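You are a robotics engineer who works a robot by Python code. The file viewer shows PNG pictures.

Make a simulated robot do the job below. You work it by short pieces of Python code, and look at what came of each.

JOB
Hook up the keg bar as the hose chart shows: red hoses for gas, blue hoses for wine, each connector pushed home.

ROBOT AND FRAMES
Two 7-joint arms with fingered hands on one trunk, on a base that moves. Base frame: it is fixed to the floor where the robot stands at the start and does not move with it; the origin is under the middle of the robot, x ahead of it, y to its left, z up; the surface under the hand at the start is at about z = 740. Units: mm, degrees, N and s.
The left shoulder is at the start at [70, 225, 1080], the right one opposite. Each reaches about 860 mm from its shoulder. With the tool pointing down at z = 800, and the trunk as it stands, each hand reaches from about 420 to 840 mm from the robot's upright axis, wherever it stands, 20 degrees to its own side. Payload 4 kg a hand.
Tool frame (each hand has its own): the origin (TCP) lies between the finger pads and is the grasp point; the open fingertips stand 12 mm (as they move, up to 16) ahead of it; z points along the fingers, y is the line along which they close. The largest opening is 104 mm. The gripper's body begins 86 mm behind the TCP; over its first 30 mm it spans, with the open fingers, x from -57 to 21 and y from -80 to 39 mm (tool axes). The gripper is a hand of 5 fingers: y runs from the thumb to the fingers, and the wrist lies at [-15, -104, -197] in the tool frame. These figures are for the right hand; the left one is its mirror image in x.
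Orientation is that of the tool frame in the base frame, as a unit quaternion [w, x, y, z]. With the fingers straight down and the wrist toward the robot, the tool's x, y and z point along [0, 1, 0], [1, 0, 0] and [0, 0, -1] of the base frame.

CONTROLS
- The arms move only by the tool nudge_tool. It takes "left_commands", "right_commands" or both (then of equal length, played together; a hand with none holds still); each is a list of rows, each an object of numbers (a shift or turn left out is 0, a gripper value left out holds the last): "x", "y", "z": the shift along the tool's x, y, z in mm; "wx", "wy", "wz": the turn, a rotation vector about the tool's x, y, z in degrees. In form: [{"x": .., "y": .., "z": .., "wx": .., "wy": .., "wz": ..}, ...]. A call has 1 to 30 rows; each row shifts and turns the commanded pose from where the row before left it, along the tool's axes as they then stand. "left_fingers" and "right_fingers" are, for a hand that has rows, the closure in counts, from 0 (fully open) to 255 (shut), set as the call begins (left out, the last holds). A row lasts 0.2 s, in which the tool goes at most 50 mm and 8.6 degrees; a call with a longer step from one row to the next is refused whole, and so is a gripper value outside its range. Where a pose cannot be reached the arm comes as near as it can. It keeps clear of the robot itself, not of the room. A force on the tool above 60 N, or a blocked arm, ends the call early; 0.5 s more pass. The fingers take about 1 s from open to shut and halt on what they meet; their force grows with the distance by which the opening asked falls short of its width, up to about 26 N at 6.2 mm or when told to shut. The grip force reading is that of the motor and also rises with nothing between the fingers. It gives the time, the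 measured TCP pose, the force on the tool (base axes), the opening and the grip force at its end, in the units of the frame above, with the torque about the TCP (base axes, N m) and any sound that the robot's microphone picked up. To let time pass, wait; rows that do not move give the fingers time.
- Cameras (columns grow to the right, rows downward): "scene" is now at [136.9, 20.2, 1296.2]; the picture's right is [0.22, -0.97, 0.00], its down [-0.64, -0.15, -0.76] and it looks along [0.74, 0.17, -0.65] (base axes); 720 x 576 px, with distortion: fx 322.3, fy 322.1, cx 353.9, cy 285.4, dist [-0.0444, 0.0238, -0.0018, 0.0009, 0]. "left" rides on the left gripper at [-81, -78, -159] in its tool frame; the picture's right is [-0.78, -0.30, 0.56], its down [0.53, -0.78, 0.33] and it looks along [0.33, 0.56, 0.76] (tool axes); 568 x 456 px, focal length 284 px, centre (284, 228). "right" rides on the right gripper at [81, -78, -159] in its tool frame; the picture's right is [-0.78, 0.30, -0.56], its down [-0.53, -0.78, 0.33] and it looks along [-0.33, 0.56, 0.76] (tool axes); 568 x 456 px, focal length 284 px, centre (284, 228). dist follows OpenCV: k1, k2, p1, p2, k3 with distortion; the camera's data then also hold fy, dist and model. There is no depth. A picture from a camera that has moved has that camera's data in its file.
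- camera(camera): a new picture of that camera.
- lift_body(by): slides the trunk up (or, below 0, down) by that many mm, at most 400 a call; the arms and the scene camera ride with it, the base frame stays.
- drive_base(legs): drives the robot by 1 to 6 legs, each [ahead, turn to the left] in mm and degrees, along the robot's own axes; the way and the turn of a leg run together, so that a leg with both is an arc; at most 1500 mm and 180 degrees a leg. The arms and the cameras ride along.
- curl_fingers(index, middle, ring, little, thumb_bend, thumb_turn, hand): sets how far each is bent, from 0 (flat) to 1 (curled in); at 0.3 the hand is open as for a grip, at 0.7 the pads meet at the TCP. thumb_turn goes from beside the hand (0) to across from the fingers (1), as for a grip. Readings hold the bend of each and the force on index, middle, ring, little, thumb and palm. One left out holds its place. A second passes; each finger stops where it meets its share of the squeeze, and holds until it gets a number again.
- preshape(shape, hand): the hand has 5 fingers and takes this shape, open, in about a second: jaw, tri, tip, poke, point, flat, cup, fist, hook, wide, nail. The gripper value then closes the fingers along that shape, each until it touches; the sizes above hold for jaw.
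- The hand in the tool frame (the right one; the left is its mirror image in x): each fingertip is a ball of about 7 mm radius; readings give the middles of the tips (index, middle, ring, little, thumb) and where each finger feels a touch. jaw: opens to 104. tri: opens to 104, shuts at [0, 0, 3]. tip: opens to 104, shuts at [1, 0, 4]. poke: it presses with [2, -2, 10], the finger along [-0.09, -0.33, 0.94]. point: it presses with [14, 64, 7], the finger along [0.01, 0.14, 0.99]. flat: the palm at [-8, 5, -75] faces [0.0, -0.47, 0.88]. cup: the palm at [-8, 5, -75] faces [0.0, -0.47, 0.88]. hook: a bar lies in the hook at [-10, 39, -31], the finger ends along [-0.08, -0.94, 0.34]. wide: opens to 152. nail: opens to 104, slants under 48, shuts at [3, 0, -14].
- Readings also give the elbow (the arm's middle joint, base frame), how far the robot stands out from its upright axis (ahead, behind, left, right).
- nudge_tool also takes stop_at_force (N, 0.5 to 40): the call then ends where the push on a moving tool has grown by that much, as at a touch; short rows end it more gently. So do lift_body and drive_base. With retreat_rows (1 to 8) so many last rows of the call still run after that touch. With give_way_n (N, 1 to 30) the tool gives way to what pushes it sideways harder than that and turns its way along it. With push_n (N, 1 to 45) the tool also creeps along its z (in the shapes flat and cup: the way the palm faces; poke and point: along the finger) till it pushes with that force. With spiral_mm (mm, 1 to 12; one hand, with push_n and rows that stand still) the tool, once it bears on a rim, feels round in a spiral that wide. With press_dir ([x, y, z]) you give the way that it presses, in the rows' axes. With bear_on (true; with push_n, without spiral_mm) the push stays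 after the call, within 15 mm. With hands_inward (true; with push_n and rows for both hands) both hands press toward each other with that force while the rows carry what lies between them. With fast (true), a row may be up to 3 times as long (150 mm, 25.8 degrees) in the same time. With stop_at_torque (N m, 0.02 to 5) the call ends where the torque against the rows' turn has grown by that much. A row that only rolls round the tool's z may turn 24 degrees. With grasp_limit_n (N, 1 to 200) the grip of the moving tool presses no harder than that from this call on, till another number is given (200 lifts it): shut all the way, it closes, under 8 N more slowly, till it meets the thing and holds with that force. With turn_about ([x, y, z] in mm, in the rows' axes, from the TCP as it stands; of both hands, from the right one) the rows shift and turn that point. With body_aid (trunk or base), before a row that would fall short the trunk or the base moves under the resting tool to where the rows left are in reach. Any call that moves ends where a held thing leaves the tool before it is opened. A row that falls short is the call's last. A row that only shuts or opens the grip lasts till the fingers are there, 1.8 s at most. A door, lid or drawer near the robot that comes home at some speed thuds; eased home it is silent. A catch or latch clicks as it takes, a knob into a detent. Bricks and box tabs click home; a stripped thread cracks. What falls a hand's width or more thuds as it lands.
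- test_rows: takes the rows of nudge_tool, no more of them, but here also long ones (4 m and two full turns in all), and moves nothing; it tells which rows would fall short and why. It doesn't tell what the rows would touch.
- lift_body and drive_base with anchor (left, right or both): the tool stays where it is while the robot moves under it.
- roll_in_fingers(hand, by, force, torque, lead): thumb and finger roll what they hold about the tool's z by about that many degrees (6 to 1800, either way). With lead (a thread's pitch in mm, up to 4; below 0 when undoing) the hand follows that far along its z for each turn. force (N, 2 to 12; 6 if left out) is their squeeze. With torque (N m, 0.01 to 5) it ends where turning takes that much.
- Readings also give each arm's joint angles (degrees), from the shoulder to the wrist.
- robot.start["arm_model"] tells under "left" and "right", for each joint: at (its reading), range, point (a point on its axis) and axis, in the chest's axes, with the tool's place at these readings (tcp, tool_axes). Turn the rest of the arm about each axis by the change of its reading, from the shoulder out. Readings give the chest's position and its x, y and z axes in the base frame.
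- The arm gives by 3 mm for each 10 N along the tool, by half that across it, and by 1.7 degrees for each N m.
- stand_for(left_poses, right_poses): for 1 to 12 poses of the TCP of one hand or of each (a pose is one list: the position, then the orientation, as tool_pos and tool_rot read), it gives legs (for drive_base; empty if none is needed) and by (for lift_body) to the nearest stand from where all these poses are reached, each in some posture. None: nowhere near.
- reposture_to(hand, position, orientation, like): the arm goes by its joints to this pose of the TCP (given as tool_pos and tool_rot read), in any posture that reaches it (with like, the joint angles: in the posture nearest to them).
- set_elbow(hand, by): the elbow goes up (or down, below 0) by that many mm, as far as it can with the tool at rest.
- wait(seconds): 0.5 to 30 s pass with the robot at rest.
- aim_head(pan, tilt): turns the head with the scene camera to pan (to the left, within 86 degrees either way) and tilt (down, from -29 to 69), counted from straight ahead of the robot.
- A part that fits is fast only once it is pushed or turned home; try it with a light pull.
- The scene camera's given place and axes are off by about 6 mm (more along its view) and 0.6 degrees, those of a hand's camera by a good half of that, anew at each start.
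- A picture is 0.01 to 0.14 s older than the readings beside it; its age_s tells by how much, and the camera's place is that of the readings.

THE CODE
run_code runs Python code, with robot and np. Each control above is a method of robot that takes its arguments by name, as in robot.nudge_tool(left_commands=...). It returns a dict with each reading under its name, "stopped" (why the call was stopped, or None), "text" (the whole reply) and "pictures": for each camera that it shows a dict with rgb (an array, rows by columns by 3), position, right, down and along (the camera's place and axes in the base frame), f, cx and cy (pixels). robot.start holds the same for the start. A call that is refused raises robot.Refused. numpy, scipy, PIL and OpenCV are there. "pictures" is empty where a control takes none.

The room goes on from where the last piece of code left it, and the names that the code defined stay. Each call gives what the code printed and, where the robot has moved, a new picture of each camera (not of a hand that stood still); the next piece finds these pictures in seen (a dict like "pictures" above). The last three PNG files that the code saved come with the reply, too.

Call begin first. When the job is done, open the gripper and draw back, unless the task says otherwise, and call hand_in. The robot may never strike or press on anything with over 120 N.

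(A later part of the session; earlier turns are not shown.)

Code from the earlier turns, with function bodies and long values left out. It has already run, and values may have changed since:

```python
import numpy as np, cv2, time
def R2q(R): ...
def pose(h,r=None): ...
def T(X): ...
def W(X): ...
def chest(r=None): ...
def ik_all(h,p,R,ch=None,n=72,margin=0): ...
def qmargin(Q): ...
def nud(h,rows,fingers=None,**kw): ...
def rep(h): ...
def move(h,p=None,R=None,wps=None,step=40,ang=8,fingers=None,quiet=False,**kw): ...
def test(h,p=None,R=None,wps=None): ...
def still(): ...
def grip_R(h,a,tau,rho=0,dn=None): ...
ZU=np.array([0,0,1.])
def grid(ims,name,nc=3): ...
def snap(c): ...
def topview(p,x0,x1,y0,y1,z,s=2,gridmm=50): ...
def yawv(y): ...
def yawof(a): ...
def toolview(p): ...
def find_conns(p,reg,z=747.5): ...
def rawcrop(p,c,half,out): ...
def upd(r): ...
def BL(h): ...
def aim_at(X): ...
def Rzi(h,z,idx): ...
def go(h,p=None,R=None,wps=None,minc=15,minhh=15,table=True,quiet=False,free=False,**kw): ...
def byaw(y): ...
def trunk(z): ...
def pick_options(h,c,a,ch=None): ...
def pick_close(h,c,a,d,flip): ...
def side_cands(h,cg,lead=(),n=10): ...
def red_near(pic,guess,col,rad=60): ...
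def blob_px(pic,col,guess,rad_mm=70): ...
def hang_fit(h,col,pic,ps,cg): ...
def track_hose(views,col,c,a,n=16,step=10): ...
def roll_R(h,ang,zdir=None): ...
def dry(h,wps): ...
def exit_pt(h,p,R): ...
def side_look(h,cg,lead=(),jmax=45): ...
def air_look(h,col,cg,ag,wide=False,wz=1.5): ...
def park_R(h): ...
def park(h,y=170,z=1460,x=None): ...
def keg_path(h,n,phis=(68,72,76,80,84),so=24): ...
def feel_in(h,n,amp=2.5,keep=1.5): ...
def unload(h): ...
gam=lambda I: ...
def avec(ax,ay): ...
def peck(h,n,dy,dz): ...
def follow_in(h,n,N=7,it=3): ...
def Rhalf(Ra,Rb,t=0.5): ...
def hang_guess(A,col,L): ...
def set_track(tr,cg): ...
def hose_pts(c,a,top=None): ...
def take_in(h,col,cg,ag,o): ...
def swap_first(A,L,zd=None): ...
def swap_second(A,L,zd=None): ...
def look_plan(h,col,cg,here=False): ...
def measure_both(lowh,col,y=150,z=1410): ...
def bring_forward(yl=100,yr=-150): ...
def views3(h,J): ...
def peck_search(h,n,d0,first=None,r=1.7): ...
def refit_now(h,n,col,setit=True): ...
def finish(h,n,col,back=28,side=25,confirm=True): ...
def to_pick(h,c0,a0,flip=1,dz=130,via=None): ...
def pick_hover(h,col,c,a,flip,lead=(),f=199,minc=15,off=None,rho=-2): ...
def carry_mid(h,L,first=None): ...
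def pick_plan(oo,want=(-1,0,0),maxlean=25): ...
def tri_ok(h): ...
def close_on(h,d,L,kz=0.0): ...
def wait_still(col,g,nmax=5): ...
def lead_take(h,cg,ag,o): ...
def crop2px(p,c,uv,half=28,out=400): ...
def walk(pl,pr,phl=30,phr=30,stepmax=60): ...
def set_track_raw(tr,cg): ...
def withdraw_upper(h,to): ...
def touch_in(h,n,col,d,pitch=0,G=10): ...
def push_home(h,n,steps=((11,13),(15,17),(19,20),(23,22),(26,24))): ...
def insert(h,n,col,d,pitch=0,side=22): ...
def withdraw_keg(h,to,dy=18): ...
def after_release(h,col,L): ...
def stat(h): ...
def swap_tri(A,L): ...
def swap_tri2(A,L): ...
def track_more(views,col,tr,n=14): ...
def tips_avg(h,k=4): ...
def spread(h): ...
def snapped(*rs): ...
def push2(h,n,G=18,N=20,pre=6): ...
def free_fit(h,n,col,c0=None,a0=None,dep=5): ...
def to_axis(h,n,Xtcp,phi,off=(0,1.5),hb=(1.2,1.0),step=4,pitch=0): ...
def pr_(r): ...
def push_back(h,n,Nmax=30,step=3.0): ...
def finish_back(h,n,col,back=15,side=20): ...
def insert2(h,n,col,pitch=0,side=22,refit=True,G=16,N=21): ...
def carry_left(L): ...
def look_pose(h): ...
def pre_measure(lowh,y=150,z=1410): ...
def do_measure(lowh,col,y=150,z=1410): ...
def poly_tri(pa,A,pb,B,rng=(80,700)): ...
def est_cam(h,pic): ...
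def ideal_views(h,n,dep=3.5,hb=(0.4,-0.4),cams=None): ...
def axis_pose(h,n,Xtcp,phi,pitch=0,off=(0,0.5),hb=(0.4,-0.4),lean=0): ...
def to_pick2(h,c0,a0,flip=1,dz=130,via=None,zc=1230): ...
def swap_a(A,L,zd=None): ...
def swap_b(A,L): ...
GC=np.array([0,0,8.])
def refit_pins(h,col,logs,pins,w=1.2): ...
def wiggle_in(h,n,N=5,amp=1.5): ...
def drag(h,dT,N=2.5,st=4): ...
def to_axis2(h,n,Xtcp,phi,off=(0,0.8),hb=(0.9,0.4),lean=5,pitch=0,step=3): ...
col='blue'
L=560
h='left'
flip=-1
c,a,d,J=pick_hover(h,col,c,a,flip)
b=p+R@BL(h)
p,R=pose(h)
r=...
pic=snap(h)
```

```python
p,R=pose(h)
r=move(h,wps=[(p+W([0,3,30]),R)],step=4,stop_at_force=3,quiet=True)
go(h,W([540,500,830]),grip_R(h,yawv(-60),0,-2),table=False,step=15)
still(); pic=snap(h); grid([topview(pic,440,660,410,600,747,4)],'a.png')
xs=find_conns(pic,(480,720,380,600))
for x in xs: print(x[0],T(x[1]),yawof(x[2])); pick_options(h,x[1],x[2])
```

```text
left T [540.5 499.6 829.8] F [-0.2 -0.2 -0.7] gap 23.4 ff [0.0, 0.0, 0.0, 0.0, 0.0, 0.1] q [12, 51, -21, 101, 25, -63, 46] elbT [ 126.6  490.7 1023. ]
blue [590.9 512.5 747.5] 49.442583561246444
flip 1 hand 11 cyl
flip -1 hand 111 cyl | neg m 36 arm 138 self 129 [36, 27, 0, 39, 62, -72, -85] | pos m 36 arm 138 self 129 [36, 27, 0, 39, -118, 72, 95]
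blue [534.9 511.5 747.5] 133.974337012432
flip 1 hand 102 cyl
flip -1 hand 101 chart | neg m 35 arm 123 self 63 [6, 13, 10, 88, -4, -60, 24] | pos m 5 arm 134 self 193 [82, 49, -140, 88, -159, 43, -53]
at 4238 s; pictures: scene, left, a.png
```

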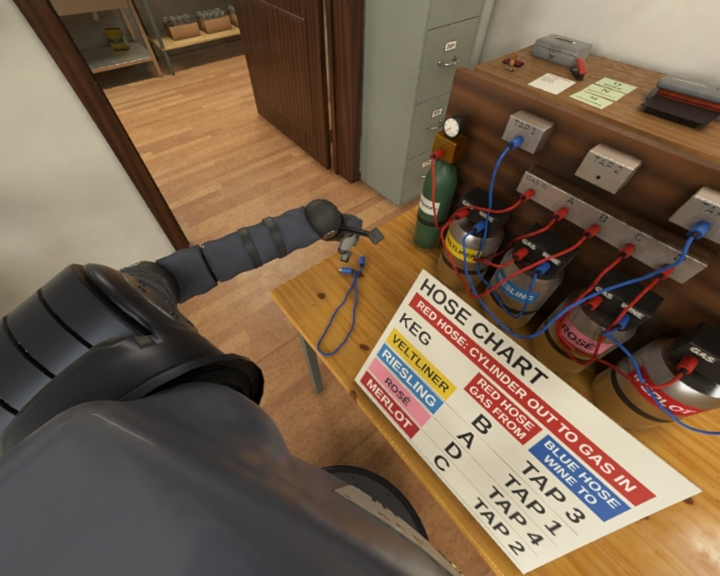

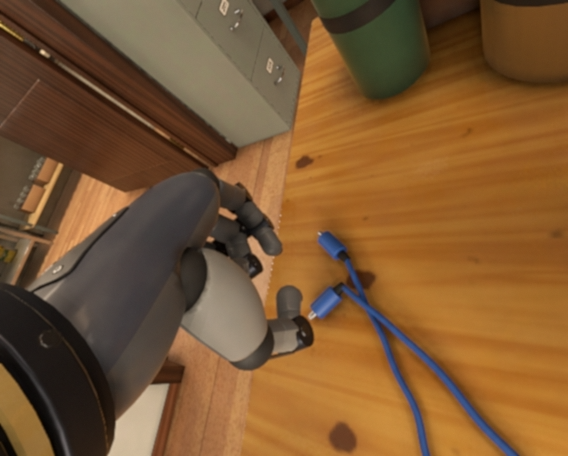

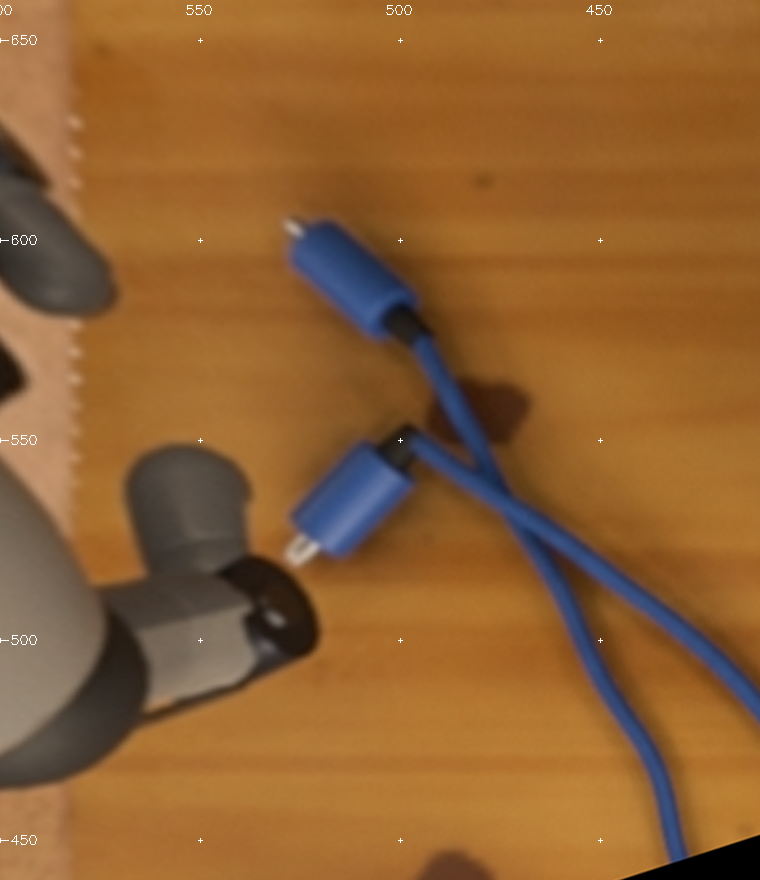

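```python
c=W([535,511.5,747.8]); a=yawv(136); flip=-1
c,a,d,J=pick_hover(h,col,c,a,flip); grid([J],'a.png')
```

```text
hand 83 chart#0 arm 134 self 166 hh 603 jump 5 m 40 fail None q [12, 46, -27, 93, 12, -65, 64]
conn [536.2 512.9 747.8] yaw 138.7 {'n': [27], 'rms': 0.13, 'sd': [0.1, 0.1, 0.1, 0.6, 0.2]} offset along -0.0 side -1.5 z -19.5 gap 23.4
at 4242 s; pictures: scene, left, a.png
```

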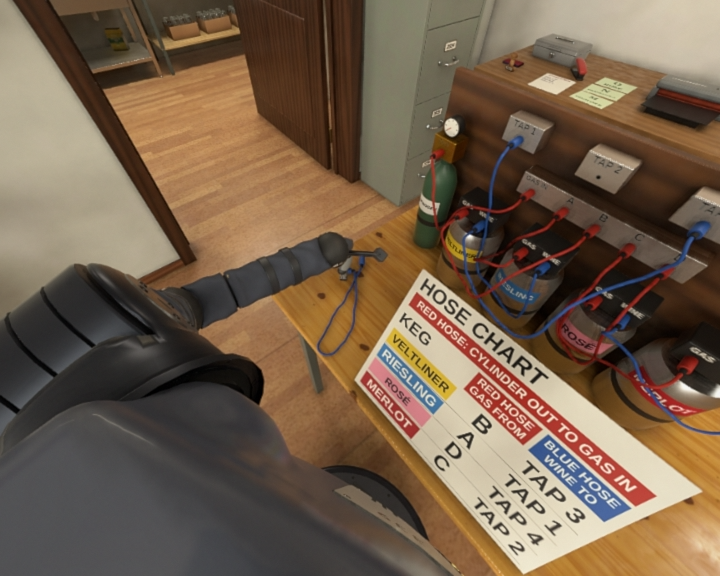

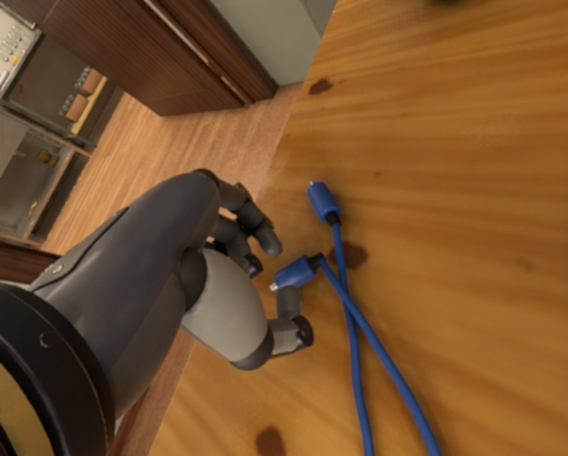

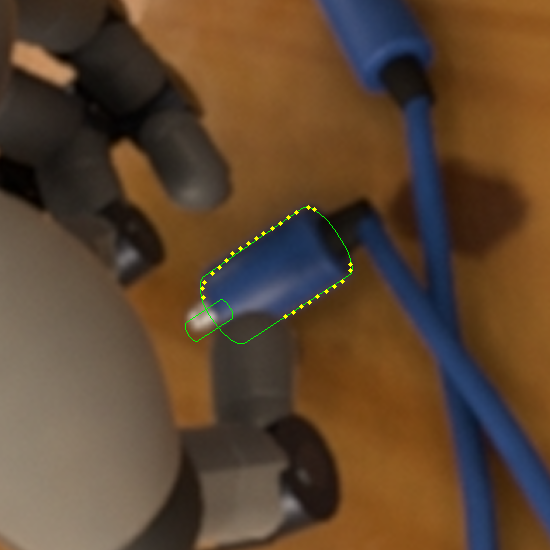

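```python
grid(pick_close(h,c,a,d,flip),'a.png')
p,R=pose(h); Ru=Rzi(h,W([.9,-.45,-.1]),-ZU)
wps=[(W([520,470,880]),R),(W([520,450,1040]),Rhalf(R,Ru,0.5)),(W([560,450,1200]),Ru),(W([580,450,1350]),Ru)]
dry(h,wps)
```

```text
STOPPED: stopped in row 5 (left hand): the force on the tool changed by as much as was asked; the commanded pose now li
touch ball z 748.0 [-0.4 -0.1 -0.1]
left T [532.  516.5 732.6] F [0.  0.8 2.9] gap 12.0 ff [5.8, 0.0, 0.1, 0.0, 5.6, 0.0] q [11, 39, -23, 87, 6, -62, 62] elbT [144.2 448.2 977.6]
[[-3.1, 12.3, -14.5], [-3.0, -14.5, -16.2]]
left T [532.1 516.7 754.7] F [ 0.   0.1 -0.1] gap 9.8 ff [9.4, 0.0, 0.0, 0.1, 9.3, 0.0] q [11, 41, -22, 90, 8, -65, 62] elbT [137.6 454.2 981.6]
[[-3.8, 11.1, -12.7], [-1.9, -13.3, -16.6]]
left [520, 470, 880] hand 41 table#22 arm 118 self 155 hh 553 jump 5 m 26 fail None q [12, 43, -16, 113, 12, -89, 60]
left [520, 450, 1040] hand 50 chart#0 arm 123 self 167 hh 530 jump 7 m 13 fail None q [-35, 68, 18, 129, -20, -17, 53]
left [560, 450, 1200] hand 161 chart#21 arm 254 self 209 hh 615 jump 9 m 16 fail None q [35, 63, -9, 84, -36, 80, 29]
left [580, 450, 1350] hand 229 cyl#24 arm 337 self 201 hh 627 jump 5 m 26 fail None q [67, 55, -14, 73, -48, 89, 50]
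at 4251 s; pictures: scene, left, a.png
```

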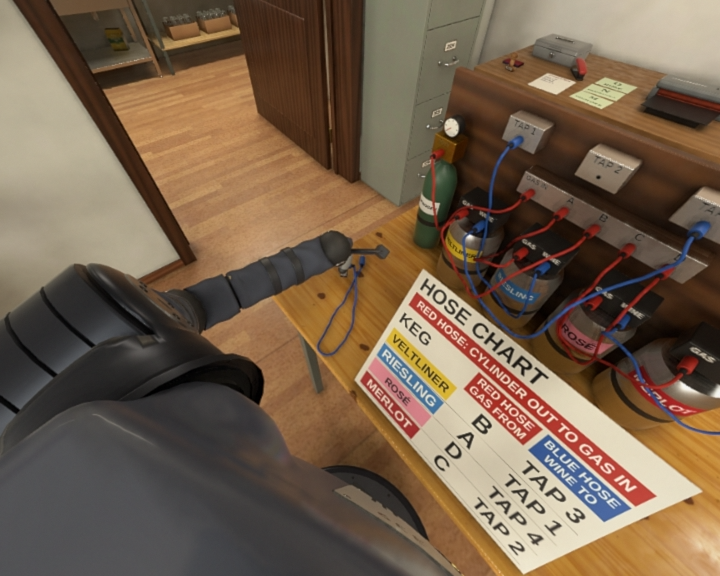

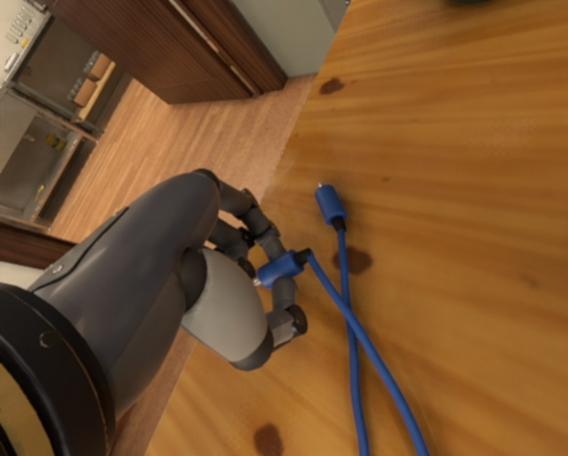

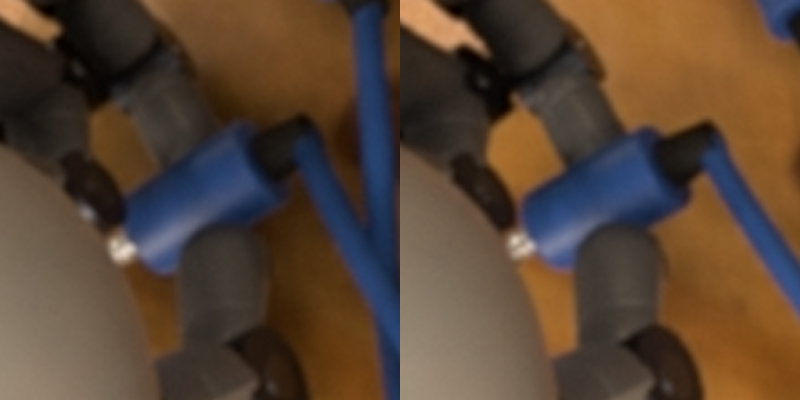

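```python
R1=grip_R(h,yawv(-85),0,-2); R2=grip_R(h,yawv(-135),0,10); R3=Rzi(h,W([0.3,-1,-.9]),W([-1,0,-.6])); R4=Rzi(h,W([.6,-1,-.15]),W([-.15,0,-1]))
wps=[(W([535,490,850]),R1),(W([540,460,960]),R2),(W([545,450,1120]),R3),(W([550,450,1350]),R4)]
dry(h,wps); print(test(h,wps=wps)['text'][:200])
```

```text
left [535, 490, 850] hand 32 table#22 arm 139 self 163 hh 620 jump 9 m 43 fail None q [17, 64, -32, 101, 50, -46, 22]
left [540, 460, 960] hand 118 plugs#7 arm 208 self 203 hh 623 jump 9 m 36 fail None q [47, 60, -40, 91, 87, -79, -38]
left [545, 450, 1120] hand 123 plugs#7 arm 229 self 193 hh 640 jump 35 m 0 fail None q [80, 53, -77, 43, 163, -115, -120]
left [550, 450, 1350] hand 191 plugs#24 arm 246 self 193 hh 644 jump 230 m 0 fail 3 q [105, 53, -119, 46, 9, 115, 39]
left hand would fall short: row 4 (row 4: joint 5, 6 at its end (1 is at the shoulder); short by 165.0 mm and 40.0 degrees; no clear posture reaches the last pose from here; it does with the base 100.
at 4251 s; pictures: scene
```

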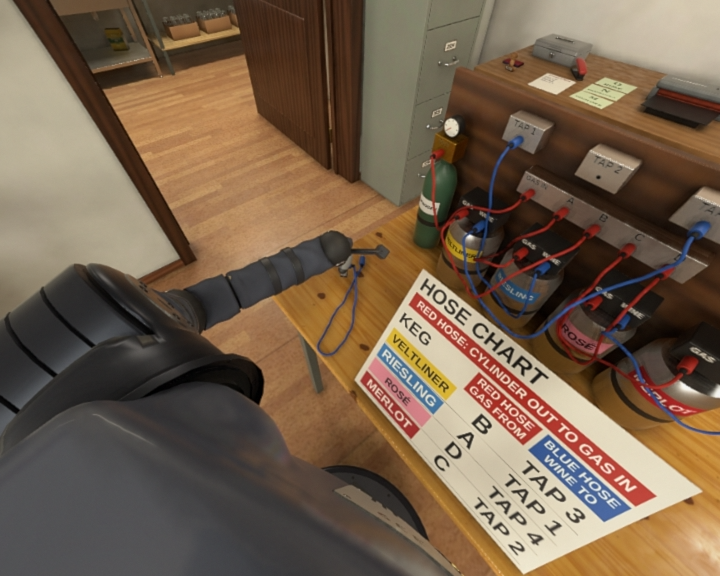

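```python
for zz in ([1,-.4,-.15],[1,-.15,-.15],[1,-.7,-.15]):
    R4=Rzi(h,W(zz),-ZU); R3=Rhalf(R2,R4,0.55)
    wps=[(W([535,490,850]),R1),(W([540,460,960]),R2),(W([560,450,1120]),R3),(W([590,440,1300]),R4)]
    dry(h,wps); print(test(h,wps=wps)['text'][:100])
```

```text
left [535, 490, 850] hand 32 table#22 arm 139 self 163 hh 620 jump 9 m 43 fail None q [17, 64, -32, 101, 50, -46, 22]
left [540, 460, 960] hand 118 plugs#7 arm 208 self 203 hh 623 jump 9 m 36 fail None q [47, 60, -40, 91, 87, -79, -38]
left [560, 450, 1120] hand 127 plugs#7 arm 235 self 206 hh 609 jump 7 m 38 fail None q [31, 72, -13, 103, 114, -61, -91]
left [590, 440, 1300] hand 199 plugs#22 arm 346 self 204 hh 604 jump 5 m 33 fail None q [56, 58, -13, 82, 131, -80, -131]
every row is in reach
left fingertips at the last pose, as now bent (base frame): [[491.0, 527.0, 12
left [535, 490, 850] hand 32 table#22 arm 139 self 163 hh 620 jump 9 m 43 fail None q [17, 64, -32, 101, 50, -46, 22]
left [540, 460, 960] hand 118 plugs#7 arm 208 self 203 hh 623 jump 9 m 36 fail None q [47, 60, -40, 91, 87, -79, -38]
left [560, 450, 1120] hand 126 plugs#7 arm 235 self 206 hh 604 jump 6 m 36 fail None q [28, 73, -12, 108, 104, -56, -79]
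left [590, 440, 1300] hand 199 plugs#17 arm 344 self 208 hh 595 jump 5 m 36 fail None q [47, 61, -6, 95, 122, -66, -120]
every row is in reach
left fingertips at the last pose, as now bent (base frame): [[493.0, 524.0, 12
left [535, 490, 850] hand 32 table#22 arm 139 self 163 hh 620 jump 9 m 43 fail None q [17, 64, -32, 101, 50, -46, 22]
left [540, 460, 960] hand 118 plugs#7 arm 208 self 203 hh 623 jump 9 m 36 fail None q [47, 60, -40, 91, 87, -79, -38]
left [560, 450, 1120] hand 126 plugs#7 arm 234 self 206 hh 614 jump 7 m 38 fail None q [35, 70, -17, 96, 123, -67, -100]
left [590, 440, 1300] hand 197 plugs#22 arm 333 self 200 hh 612 jump 5 m 20 fail None q [67, 54, -23, 67, 139, -95, -140]
every row is in reach
left fingertips at the last pose, as now bent (base frame): [[490.0, 531.0, 12
at 4251 s; pictures: scene
```

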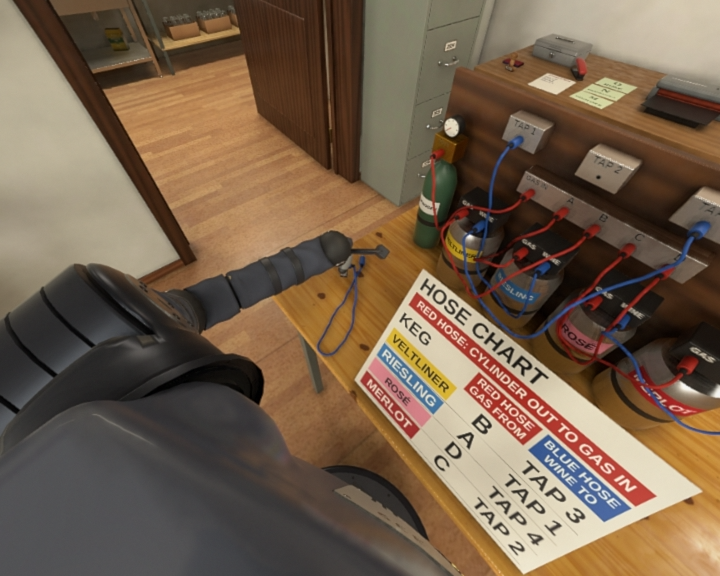

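```python
R4=Rzi(h,W([1,-.3,-.15]),-ZU); R3=Rhalf(R2,R4,0.55)
wps=[(W([540,490,850]),R1),(W([550,460,960]),R2),(W([565,450,1120]),R3),(W([590,440,1300]),R4)]
r=go(h,wps=wps[:2],table=False,step=10,ang=5,stop_at_force=2.5); print(r['stopped'])
```

```text
left T [552.1 459.6 960.9] F [-0.4  1.5 -0.8] gap 9.4 ff [7.9, 0.1, 0.0, 0.0, 7.8, 0.0] q [45, 56, -34, 88, 82, -83, -38] elbT [ 212.2  527.9 1104.8]
None
at 4260 s; pictures: scene, left
```

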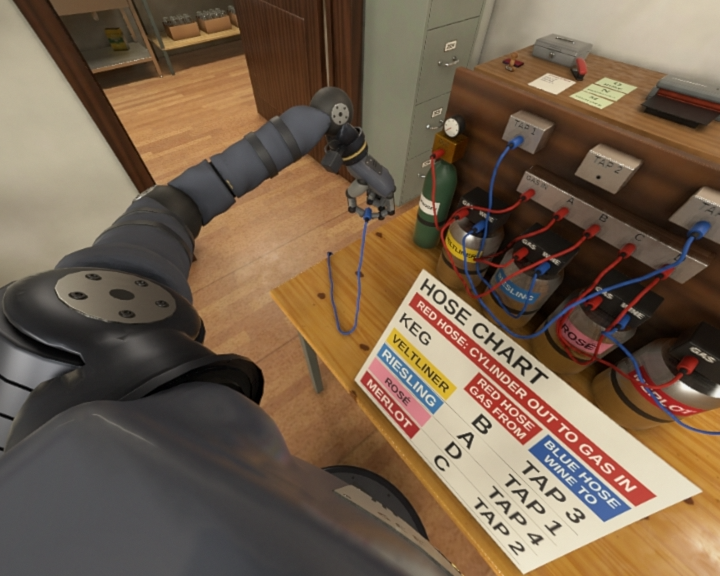

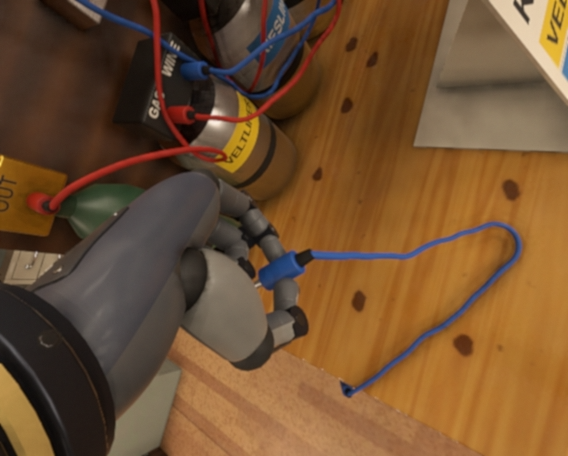

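```python
wps=[(W([565,480,1120]),R3),(W([575,490,1290]),R4)]
dry(h,wps)
r=go(h,wps=wps,table=False,step=8,ang=4,stop_at_force=2); print(r['stopped'])
aim_at(W([560,500,950])); upd(robot.wait(seconds=1))
```

```text
left [565, 480, 1120] hand 115 plugs#7 arm 227 self 199 hh 631 jump 6 m 34 fail None q [29, 67, -6, 99, 108, -67, -89]
left [575, 490, 1290] hand 197 plugs#17 arm 347 self 203 hh 636 jump 6 m 30 fail None q [51, 58, -2, 80, 126, -85, -131]
left T [ 575.1  489.9 1288.5] F [ 0.5 -0.2  0.2] gap 9.3 ff [8.2, 0.0, 0.0, 0.0, 8.3, 0.1] q [51, 56, 0, 79, 124, -86, -130] elbT [ 212.6  537.6 1126.3]
None
at 4280 s; pictures: scene, left
```

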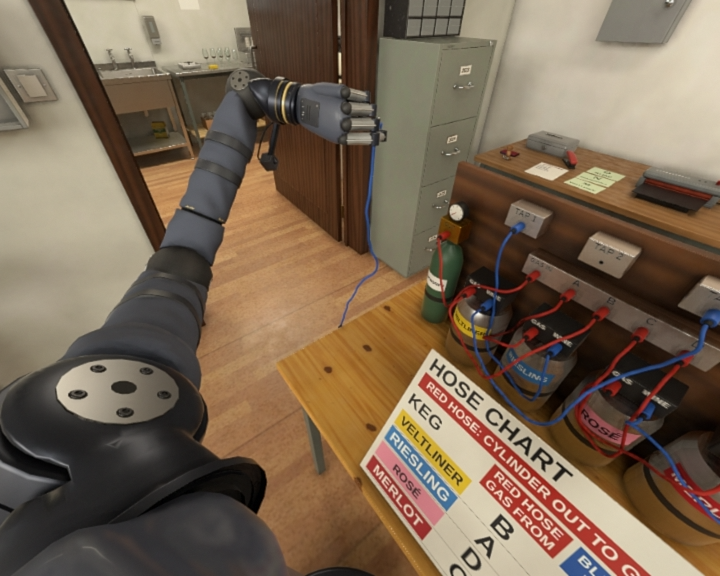

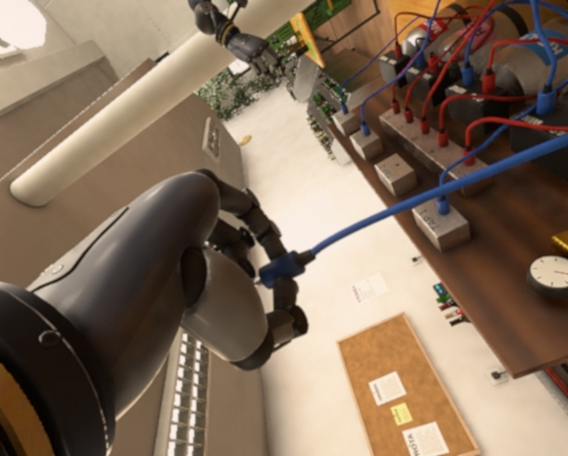

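```python
R5=Rzi(h,W([1,-.1,-.15]),-ZU)
wps=[(W([560,560,1300]),R5),(W([560,565,1385]),R5)]
dry(h,wps)
r=go(h,wps=wps,table=False,step=5,ang=4,stop_at_force=1.8); print(r['stopped'])
upd(robot.wait(seconds=1)); rep('right')
```

```text
left [560, 560, 1300] hand 271 cyl#22 arm 350 self 205 hh 677 jump 2 m 30 fail None q [49, 63, 1, 76, 124, -82, -131]
left [560, 565, 1385] hand 304 cyl#17 arm 357 self 209 hh 720 jump 6 m 25 fail None q [73, 59, -8, 66, 116, -90, -123]
left T [ 560.1  566.  1386.8] F [0.4 0.1 0.2] gap 8.8 ff [8.0, 0.1, 0.1, 0.0, 8.0, 0.0] q [74, 60, -8, 66, 117, -90, -124] elbT [ 225.8  546.3 1200.5]
None
right T [ 650.7 -260.1 1227.9] F [0.3 0.  0.1] gap 30.3 ff [0.1, 0.1, 0.0, 0.0, 0.1, 0.1] q [74, 105, -59, 135, 81, -32, -88] elbT [ 224.5 -535.2 1259.1]
at 4289 s; pictures: scene, left
```

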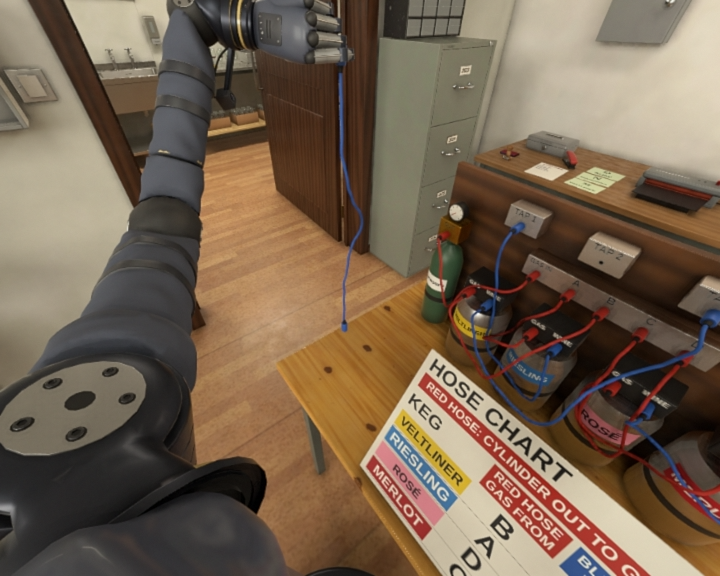

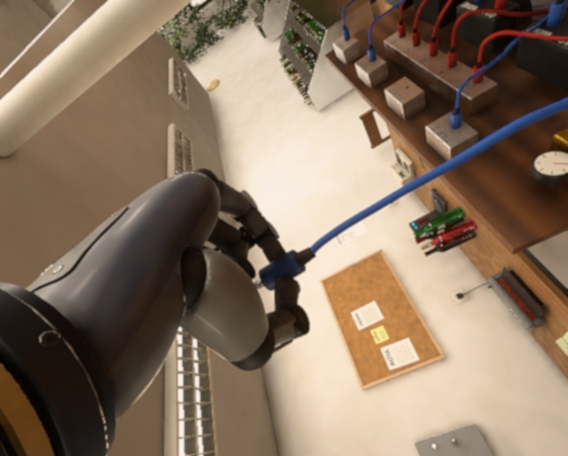

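```python
trunk(1420)
Rl=Rzi('right',W([0,.7,-.75]),W([-1,0,0]))
Q,E,wc=ik_all('right',W([580,-220,1350]),Rl,margin=15,n=36); k=(Q[:,5]<-20)&(Q[:,1]<75)&(Q[:,1]>35); print(np.round(Q[k]).astype(int).tolist())
q_=Q[k][np.argmax(qmargin(Q[k]))]
upd(robot.reposture_to(hand='right',position=W([580,-220,1350]).tolist(),orientation=list(map(float,R2q(Rl))),like=q_.tolist())); rep('right')
zt=1610+(L-430)*0.95; Rup=Rzi(h,W([.6,-1,-.1]),-ZU)
wps=[(W([560,400,zt-20]),Rhalf(pose(h)[1],Rup,0.4)),(W([480,20,zt]),Rup)]; dry(h,wps); print(test(h,wps=wps)['text'][:100])
```

```text
[[22, 45, 24, 100, 123, -97, -45], [18, 52, 20, 100, 129, -91, -50], [13, 59, 17, 100, 135, -85, -55], [9, 66, 14, 100, 142, -80, -61]]
right T [ 579.8 -220.6 1355.2] F [-0.  -1.9 -0.8] gap 30.3 ff [0.0, 0.0, 0.0, 0.0, 0.0, 0.1] q [8, 83, 7, 99, 159, -73, -69] elbT [ 307.5 -519.9 1341. ]
left [560, 400, 1714] hand 506 board#22 arm 463 self 176 hh 652 jump 3 m 18 fail None q [113, 41, -32, 47, 126, -97, -115]
left [480, 20, 1734] hand 582 taps#0 arm 447 self 136 hh 399 jump 5 m 20 fail None q [112, 19, -42, 77, 142, -65, -105]
every row is in reach
left fingertips at the last pose, as now bent (base frame): [[453.0, 106.0, 17
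at 4298 s; pictures: scene, right, left
```

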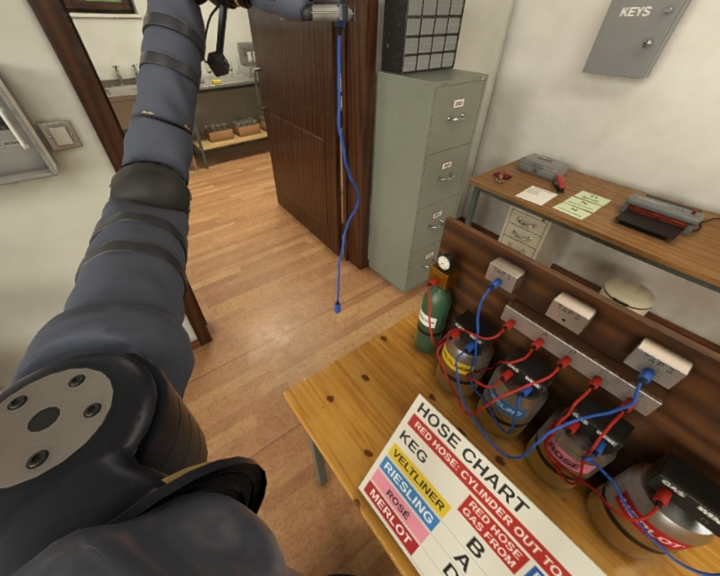

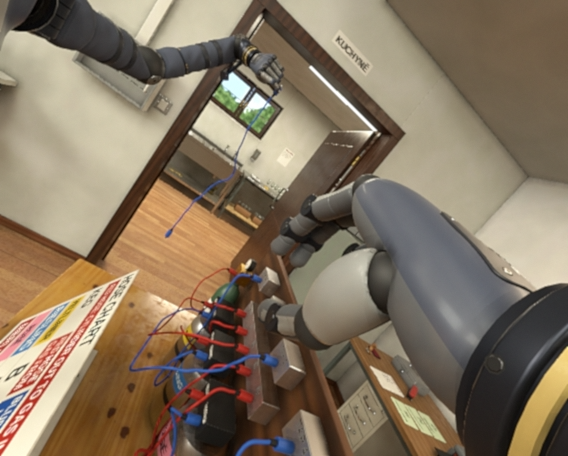

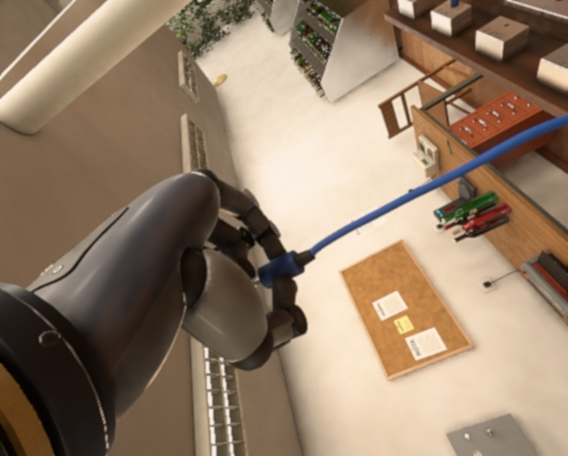

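```python
upd(robot.set_elbow(hand='right',by=-100)); rep('right')
go(h,wps=wps,step=18,ang=6)
upd(robot.aim_head(pan=-8,tilt=55)); upd(robot.preshape(shape='tri',hand='right')); nud('right',[{}]*2,fingers=165)
go('right',W([525,-125,1215]),Rl,free=True); upd(robot.wait(seconds=7))
g,b,ps=hang_guess(h,col,L+27)
h='right'; GC[2]=9
wait_still(col,g); cg,ag,tr,oo=look_plan(h,col,g,here=True)
```

```text
right T [ 580.1 -219.9 1349.6] F [-0.2  0.4  0.6] gap 30.3 ff [0.1, 0.1, 0.0, 0.0, 0.1, 0.0] q [21, 62, 14, 99, 138, -85, -50] elbT [ 346.3 -475.6 1242.2]
SHORT by 5.6 mm 0.6 deg
left T [ 476.    18.4 1729.9] F [ 0.5  0.4 -0.5] gap 9.5 ff [9.5, 0.1, 0.0, 0.0, 9.4, 0.0] q [104, 13, -31, 82, 129, -69, -98] elbT [ 407.1  364.6 1486. ]
right T [ 525.7 -124.3 1215.8] F [-0.3  0.1  1.1] gap 37.4 ff [0.1, 0.0, 0.1, 0.0, 0.0, 0.0] q [-3, 45, 14, 118, 121, -73, -60] elbT [ 270.5 -435.5 1166.9]
guess px [362.1 315. ] [([347.0, 325.0], 190), ([346.0, 288.0], 427)]
swing px 0.0
right T [ 526.  -125.5 1213.8] F [ 0.1 -0.4 -0.1] gap 37.4 ff [0.0, 0.0, 0.0, 0.0, 0.0, 0.1] q [-3, 46, 14, 118, 121, -74, -60] elbT [ 270.5 -435.5 1166.9]
hand px [180.3 231.1] scene [([347.0, 325.0], 178), ([346.0, 295.0], 181)] guess px [359.7 322.6]
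tri [ 460.8   42.2 1137.9] [1.4 1.4]
[ 462.1   42.5 1139.1] [-0. -0. -1.] {'n': [34, 35], 'rms': 0.16, 'sd': [0.1, 0.1, 0.3, 1.0, 0.6]}
[[0, 0, 22], [-2, -1, 42], [-2, -3, 62], [-1, -2, 82], [0, -1, 102], [1, -3, 121], [1, -5, 141], [4, -10, 160], [7, -13, 180]]
take lean 25 idx [-1.0, -0.1, 0.0] hose clear 5 vis 26 [43, 29, -44, 111, 90, -90, -9]
take lean 25 idx [-1.0, 0.2, 0.0] hose clear 5 vis 25 [34, 29, -35, 119, 79, -90, 4]
take lean 25 idx [-0.9, -0.3, 0.0] hose clear 6 vis 23 [57, 31, -60, 103, 103, -87, -23]
at 4325 s; pictures: scene, right, left, a.png
```

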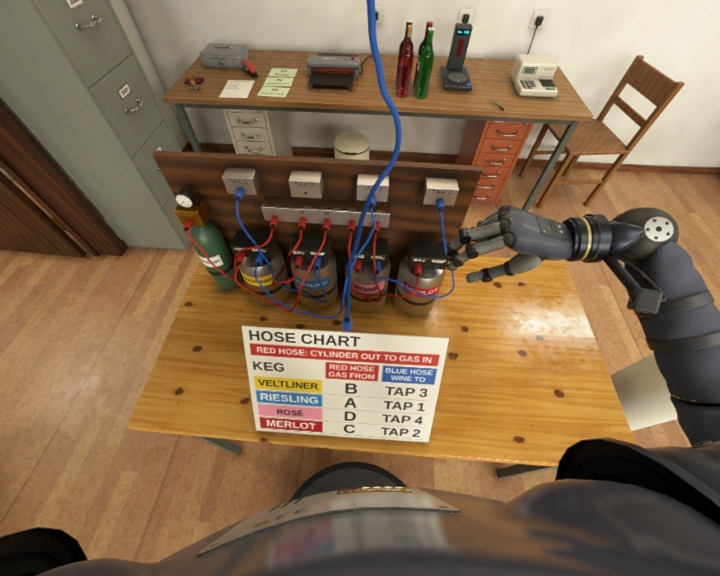

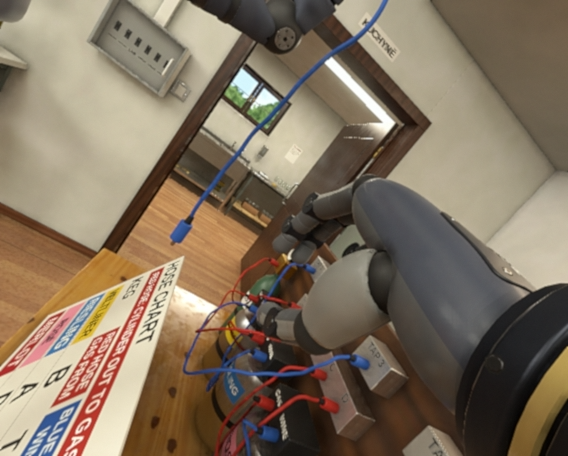

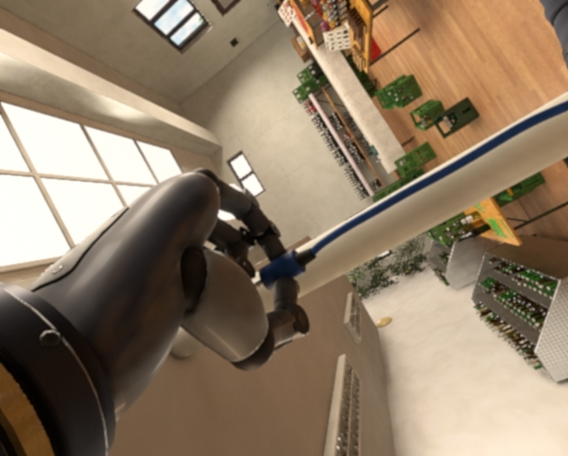

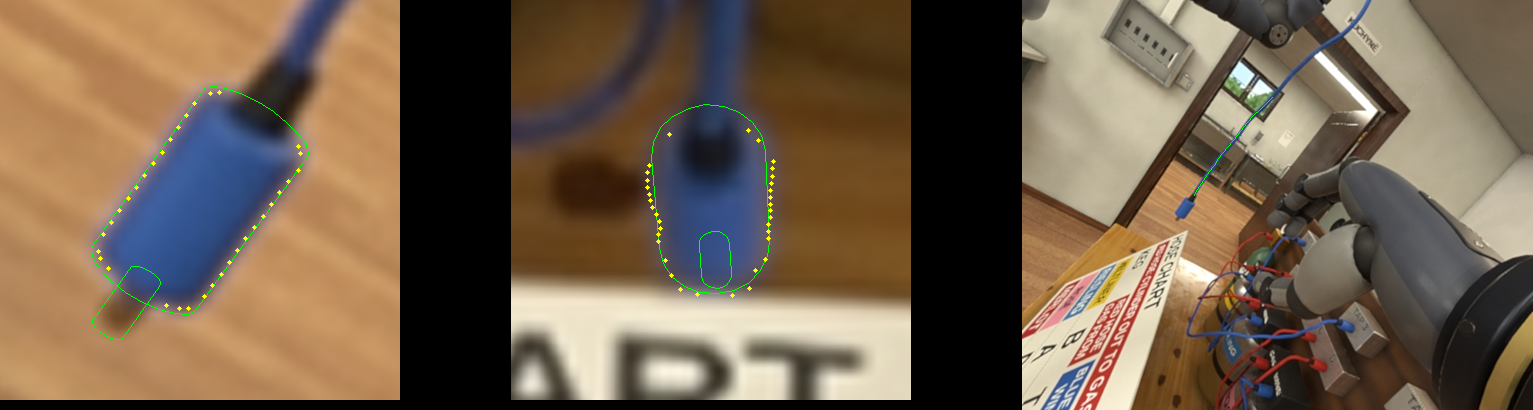

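```python
print(T(chest()[0]))
o=pick_plan(oo); lead_take(h,cg,ag,o); c2,a2,d=take_in(h,col,cg,ag,o)
```

```text
[  99.9    0.7 1395.5]
chosen lean 25 idx [-1.  -0.1  0. ] clear 5 [43, 29, -44, 111, 90, -90, -9]
lead clear 92
approach clear 42
conn [ 462.2   42.5 1140.4] in tool [13.7  0.3  7.6] ax -25.3 ay 2.1 {'n': [31, 37], 'rms': 0.13, 'sd': [0.1, 0.1, 0.3, 0.6, 0.4]} gap 37.5
[-14.1  -1.    8.3]
conn [ 463.6   42.9 1140.3] in tool [-1.3 -0.8  9.3] ax -25.1 ay 4.3 {'n': [37, 37], 'rms': 0.19, 'sd': [0.0, 0.1, 0.4, 0.6, 0.3]} gap 37.5
[-1.1 -1.3  0.3] z side view 1139.1
at 4333 s; pictures: scene, right, a.png
```

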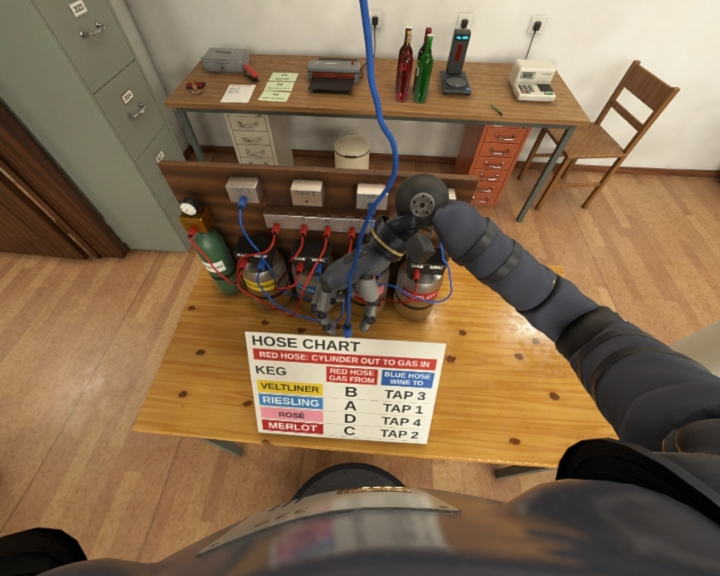

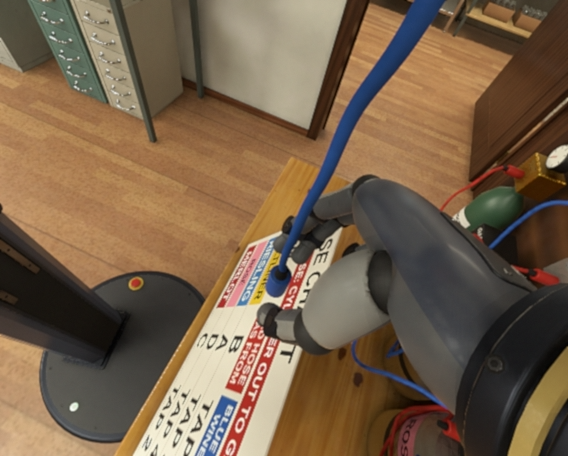

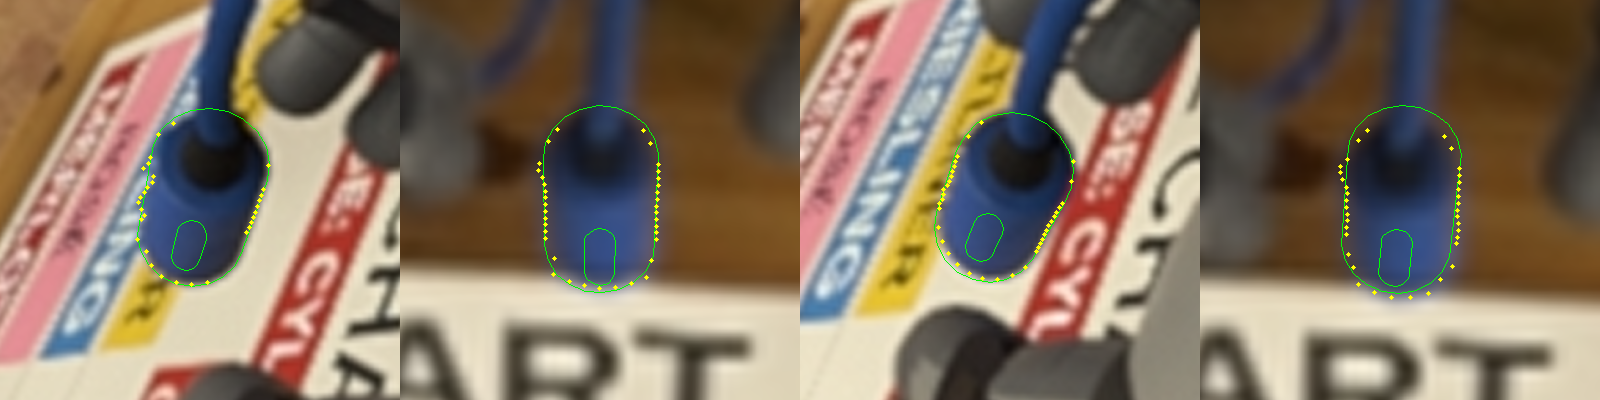

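```python
ok=close_on(h,d,L,0.0); tips_avg(h)
A='left'; B='right'; s=-1; zd=W([.2,s,0]); k=L/430
dry(A,[(W([435,30*s,pose(A)[0][2]-60]),pose(A)[1]),(W([440,-170*s,1400+(k-1)*200]),roll_R(A,0)),(W([500,-140*s,1340]),roll_R(A,90,zd)),(W([500,-60*s,1250]),roll_R(A,140,zd)),(W([490,0,1200]),roll_R(A,160,zd))])
```

```text
closed gap 6.6 [4.5, 4.0, 0.0, 0.0, 8.2, 0.0] [[9.5, 8.5, 5.2], [-8.1, 11.2, 4.0], [1.2, -12.3, 2.9]]
tri ok True
tips avg [[9.9, 8.6, 4.5], [-8.1, 11.2, 4.0], [1.3, -13.4, 2.9]]
left [435, -30, 1670] hand 558 taps#0 arm 429 self 143 hh 284 jump 5 m 36 fail None q [96, 19, -39, 106, 126, -52, -92]
left [440, 170, 1460] hand 359 chart#0 arm 315 self 153 hh 209 jump 5 m 22 fail None q [42, 39, -11, 118, 142, -78, -128]
left [500, 140, 1340] hand 197 chart#2 arm 193 self 97 hh 91 jump 5 m 13 fail None q [15, 23, -15, 107, 149, -60, -82]
left [500, 60, 1250] hand 157 chart#2 arm 155 self 86 hh -10 jump 5 m 15 fail None q [3, 28, -34, 117, 149, -21, -62]
left [490, 0, 1200] hand 142 chart#5 arm 158 self 57 hh -17 jump 16 m 19 fail None q [1, 25, -45, 118, 129, -5, -35]
at 4343 s; pictures: scene, right, a.png
```

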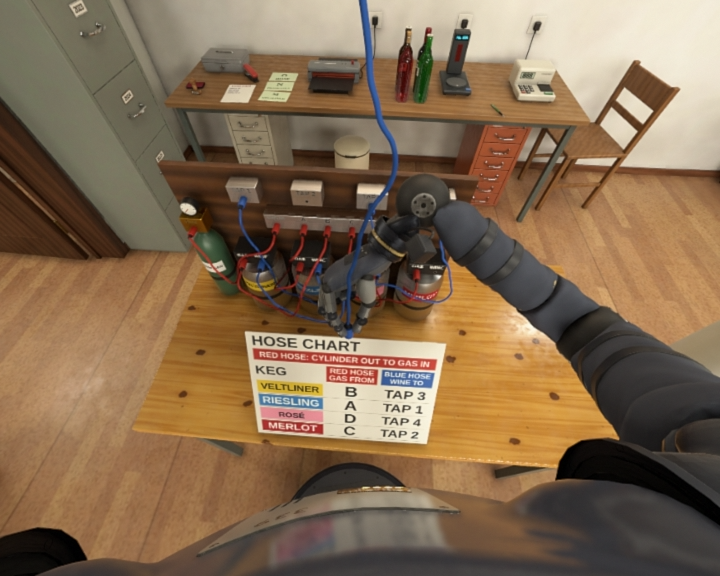

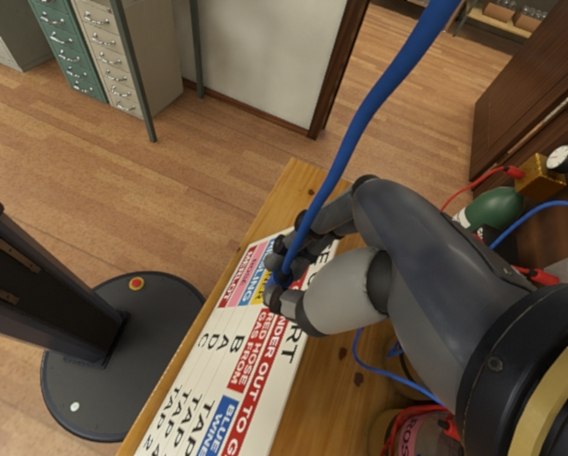

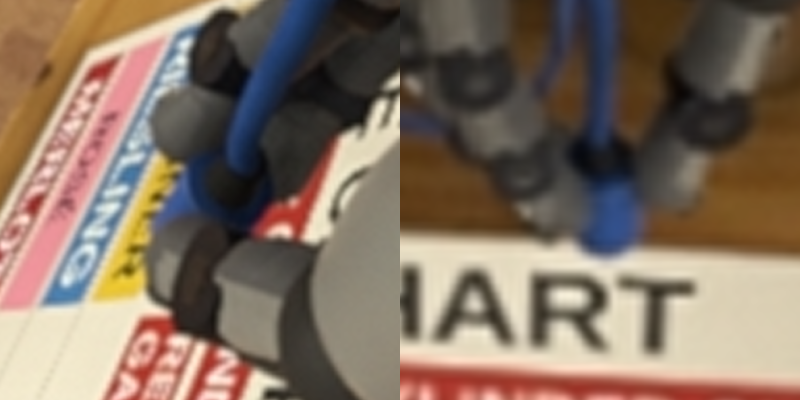

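```python
swap_a(A,L); rep('right')
```

```text
left T [ 441.2  172.  1462.7] F [-0.2  0.  -0.3] gap 8.8 ff [8.1, 0.0, 0.0, 0.0, 8.0, 0.0] q [48, 52, -24, 117, 154, -71, -141] elbT [ 230.4  521.3 1293.7]
left T [ 501.7  139.9 1338.6] F [-0.1 -0.3 -0.4] gap 8.8 ff [8.0, 0.0, 0.1, 0.0, 8.3, 0.0] q [14, 19, -12, 107, 144, -62, -79] elbT [ 192.   356.5 1119.4]
left T [ 501.1  139.8 1339.5] F [ 0.2  0.2 -0.3] gap 8.8 ff [8.3, 0.1, 0.0, 0.0, 8.4, 0.0] q [18, 31, -24, 107, 160, -56, -93] elbT [ 188.4  417.2 1152.9]
right T [ 498.5  -58.8 1420.6] F [-0.8 -0.2 -0.7] gap 7.0 ff [4.4, 3.7, 0.0, 0.0, 6.9, 0.0] q [23, 30, 15, 128, 125, -84, -117] elbT [ 379.  -340.4 1165. ]
at 4360 s; pictures: scene, right, left
```

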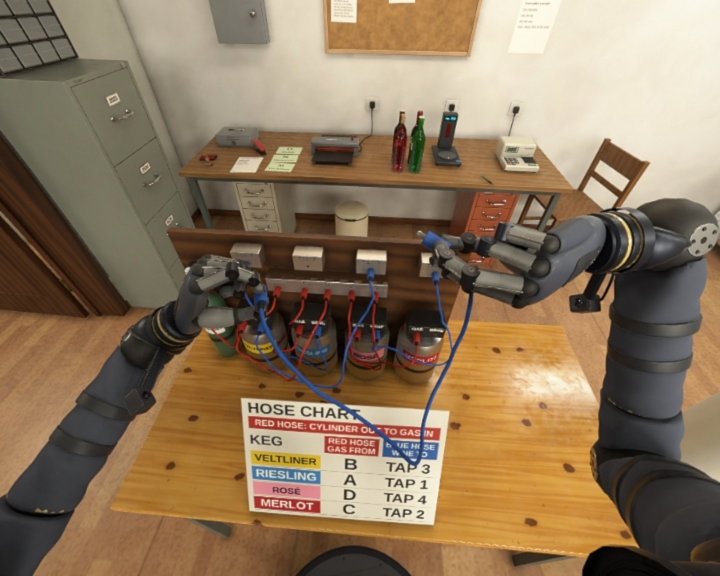

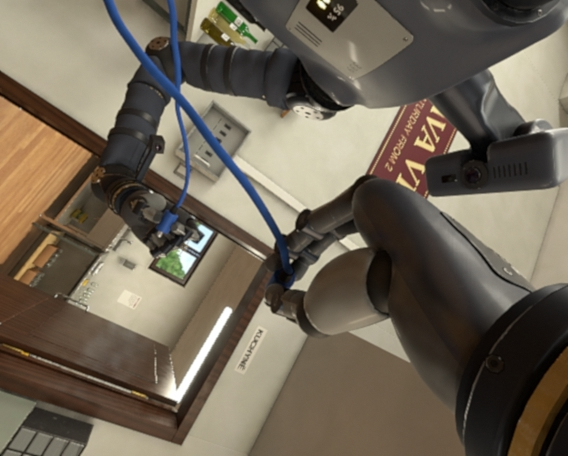

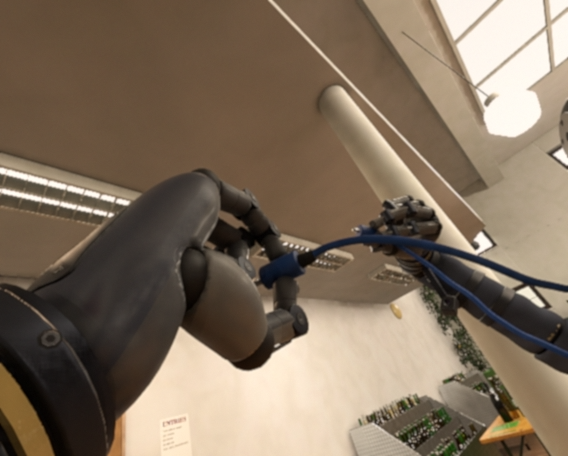

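```python
r=swap_b(A,L); print(r['stopped'])
if not r['stopped']: swap_second(A,L)
```

```text
right T [ 489.5  -40.3 1685.9] F [-0.2  0.3  0. ] gap 6.0 ff [4.6, 4.4, 0.0, 0.0, 7.1, 0.0] q [81, 34, -6, 107, 125, -76, -88] elbT [ 523.1 -327.1 1399.9]
None
left T [ 491.1   -3.  1202.2] F [ 0.6 -0.6  0. ] gap 9.4 ff [9.2, 0.1, 0.0, 0.1, 9.2, 0.1] q [2, 24, -46, 118, 133, -4, -40] elbT [ 116.5  359.5 1113.9]
right T [ 488.5  -19.7 1739.8] F [ 0.7 -0.5 -0.5] gap 6.9 ff [4.3, 4.9, 0.0, 0.1, 4.8, 0.0] q [93, 31, -12, 98, 123, -76, -87] elbT [ 530.8 -307.7 1450.9]
left T [ 473.2   86.3 1199.6] F [ 0.  -0.3  0. ] gap 42.8 ff [0.1, 0.0, 0.1, 0.0, 0.0, 0.0] q [-7, 34, -31, 121, 141, -16, -41] elbT [  68.6  403.6 1143.4]
at 4388 s; pictures: scene, right, left, s.png
```

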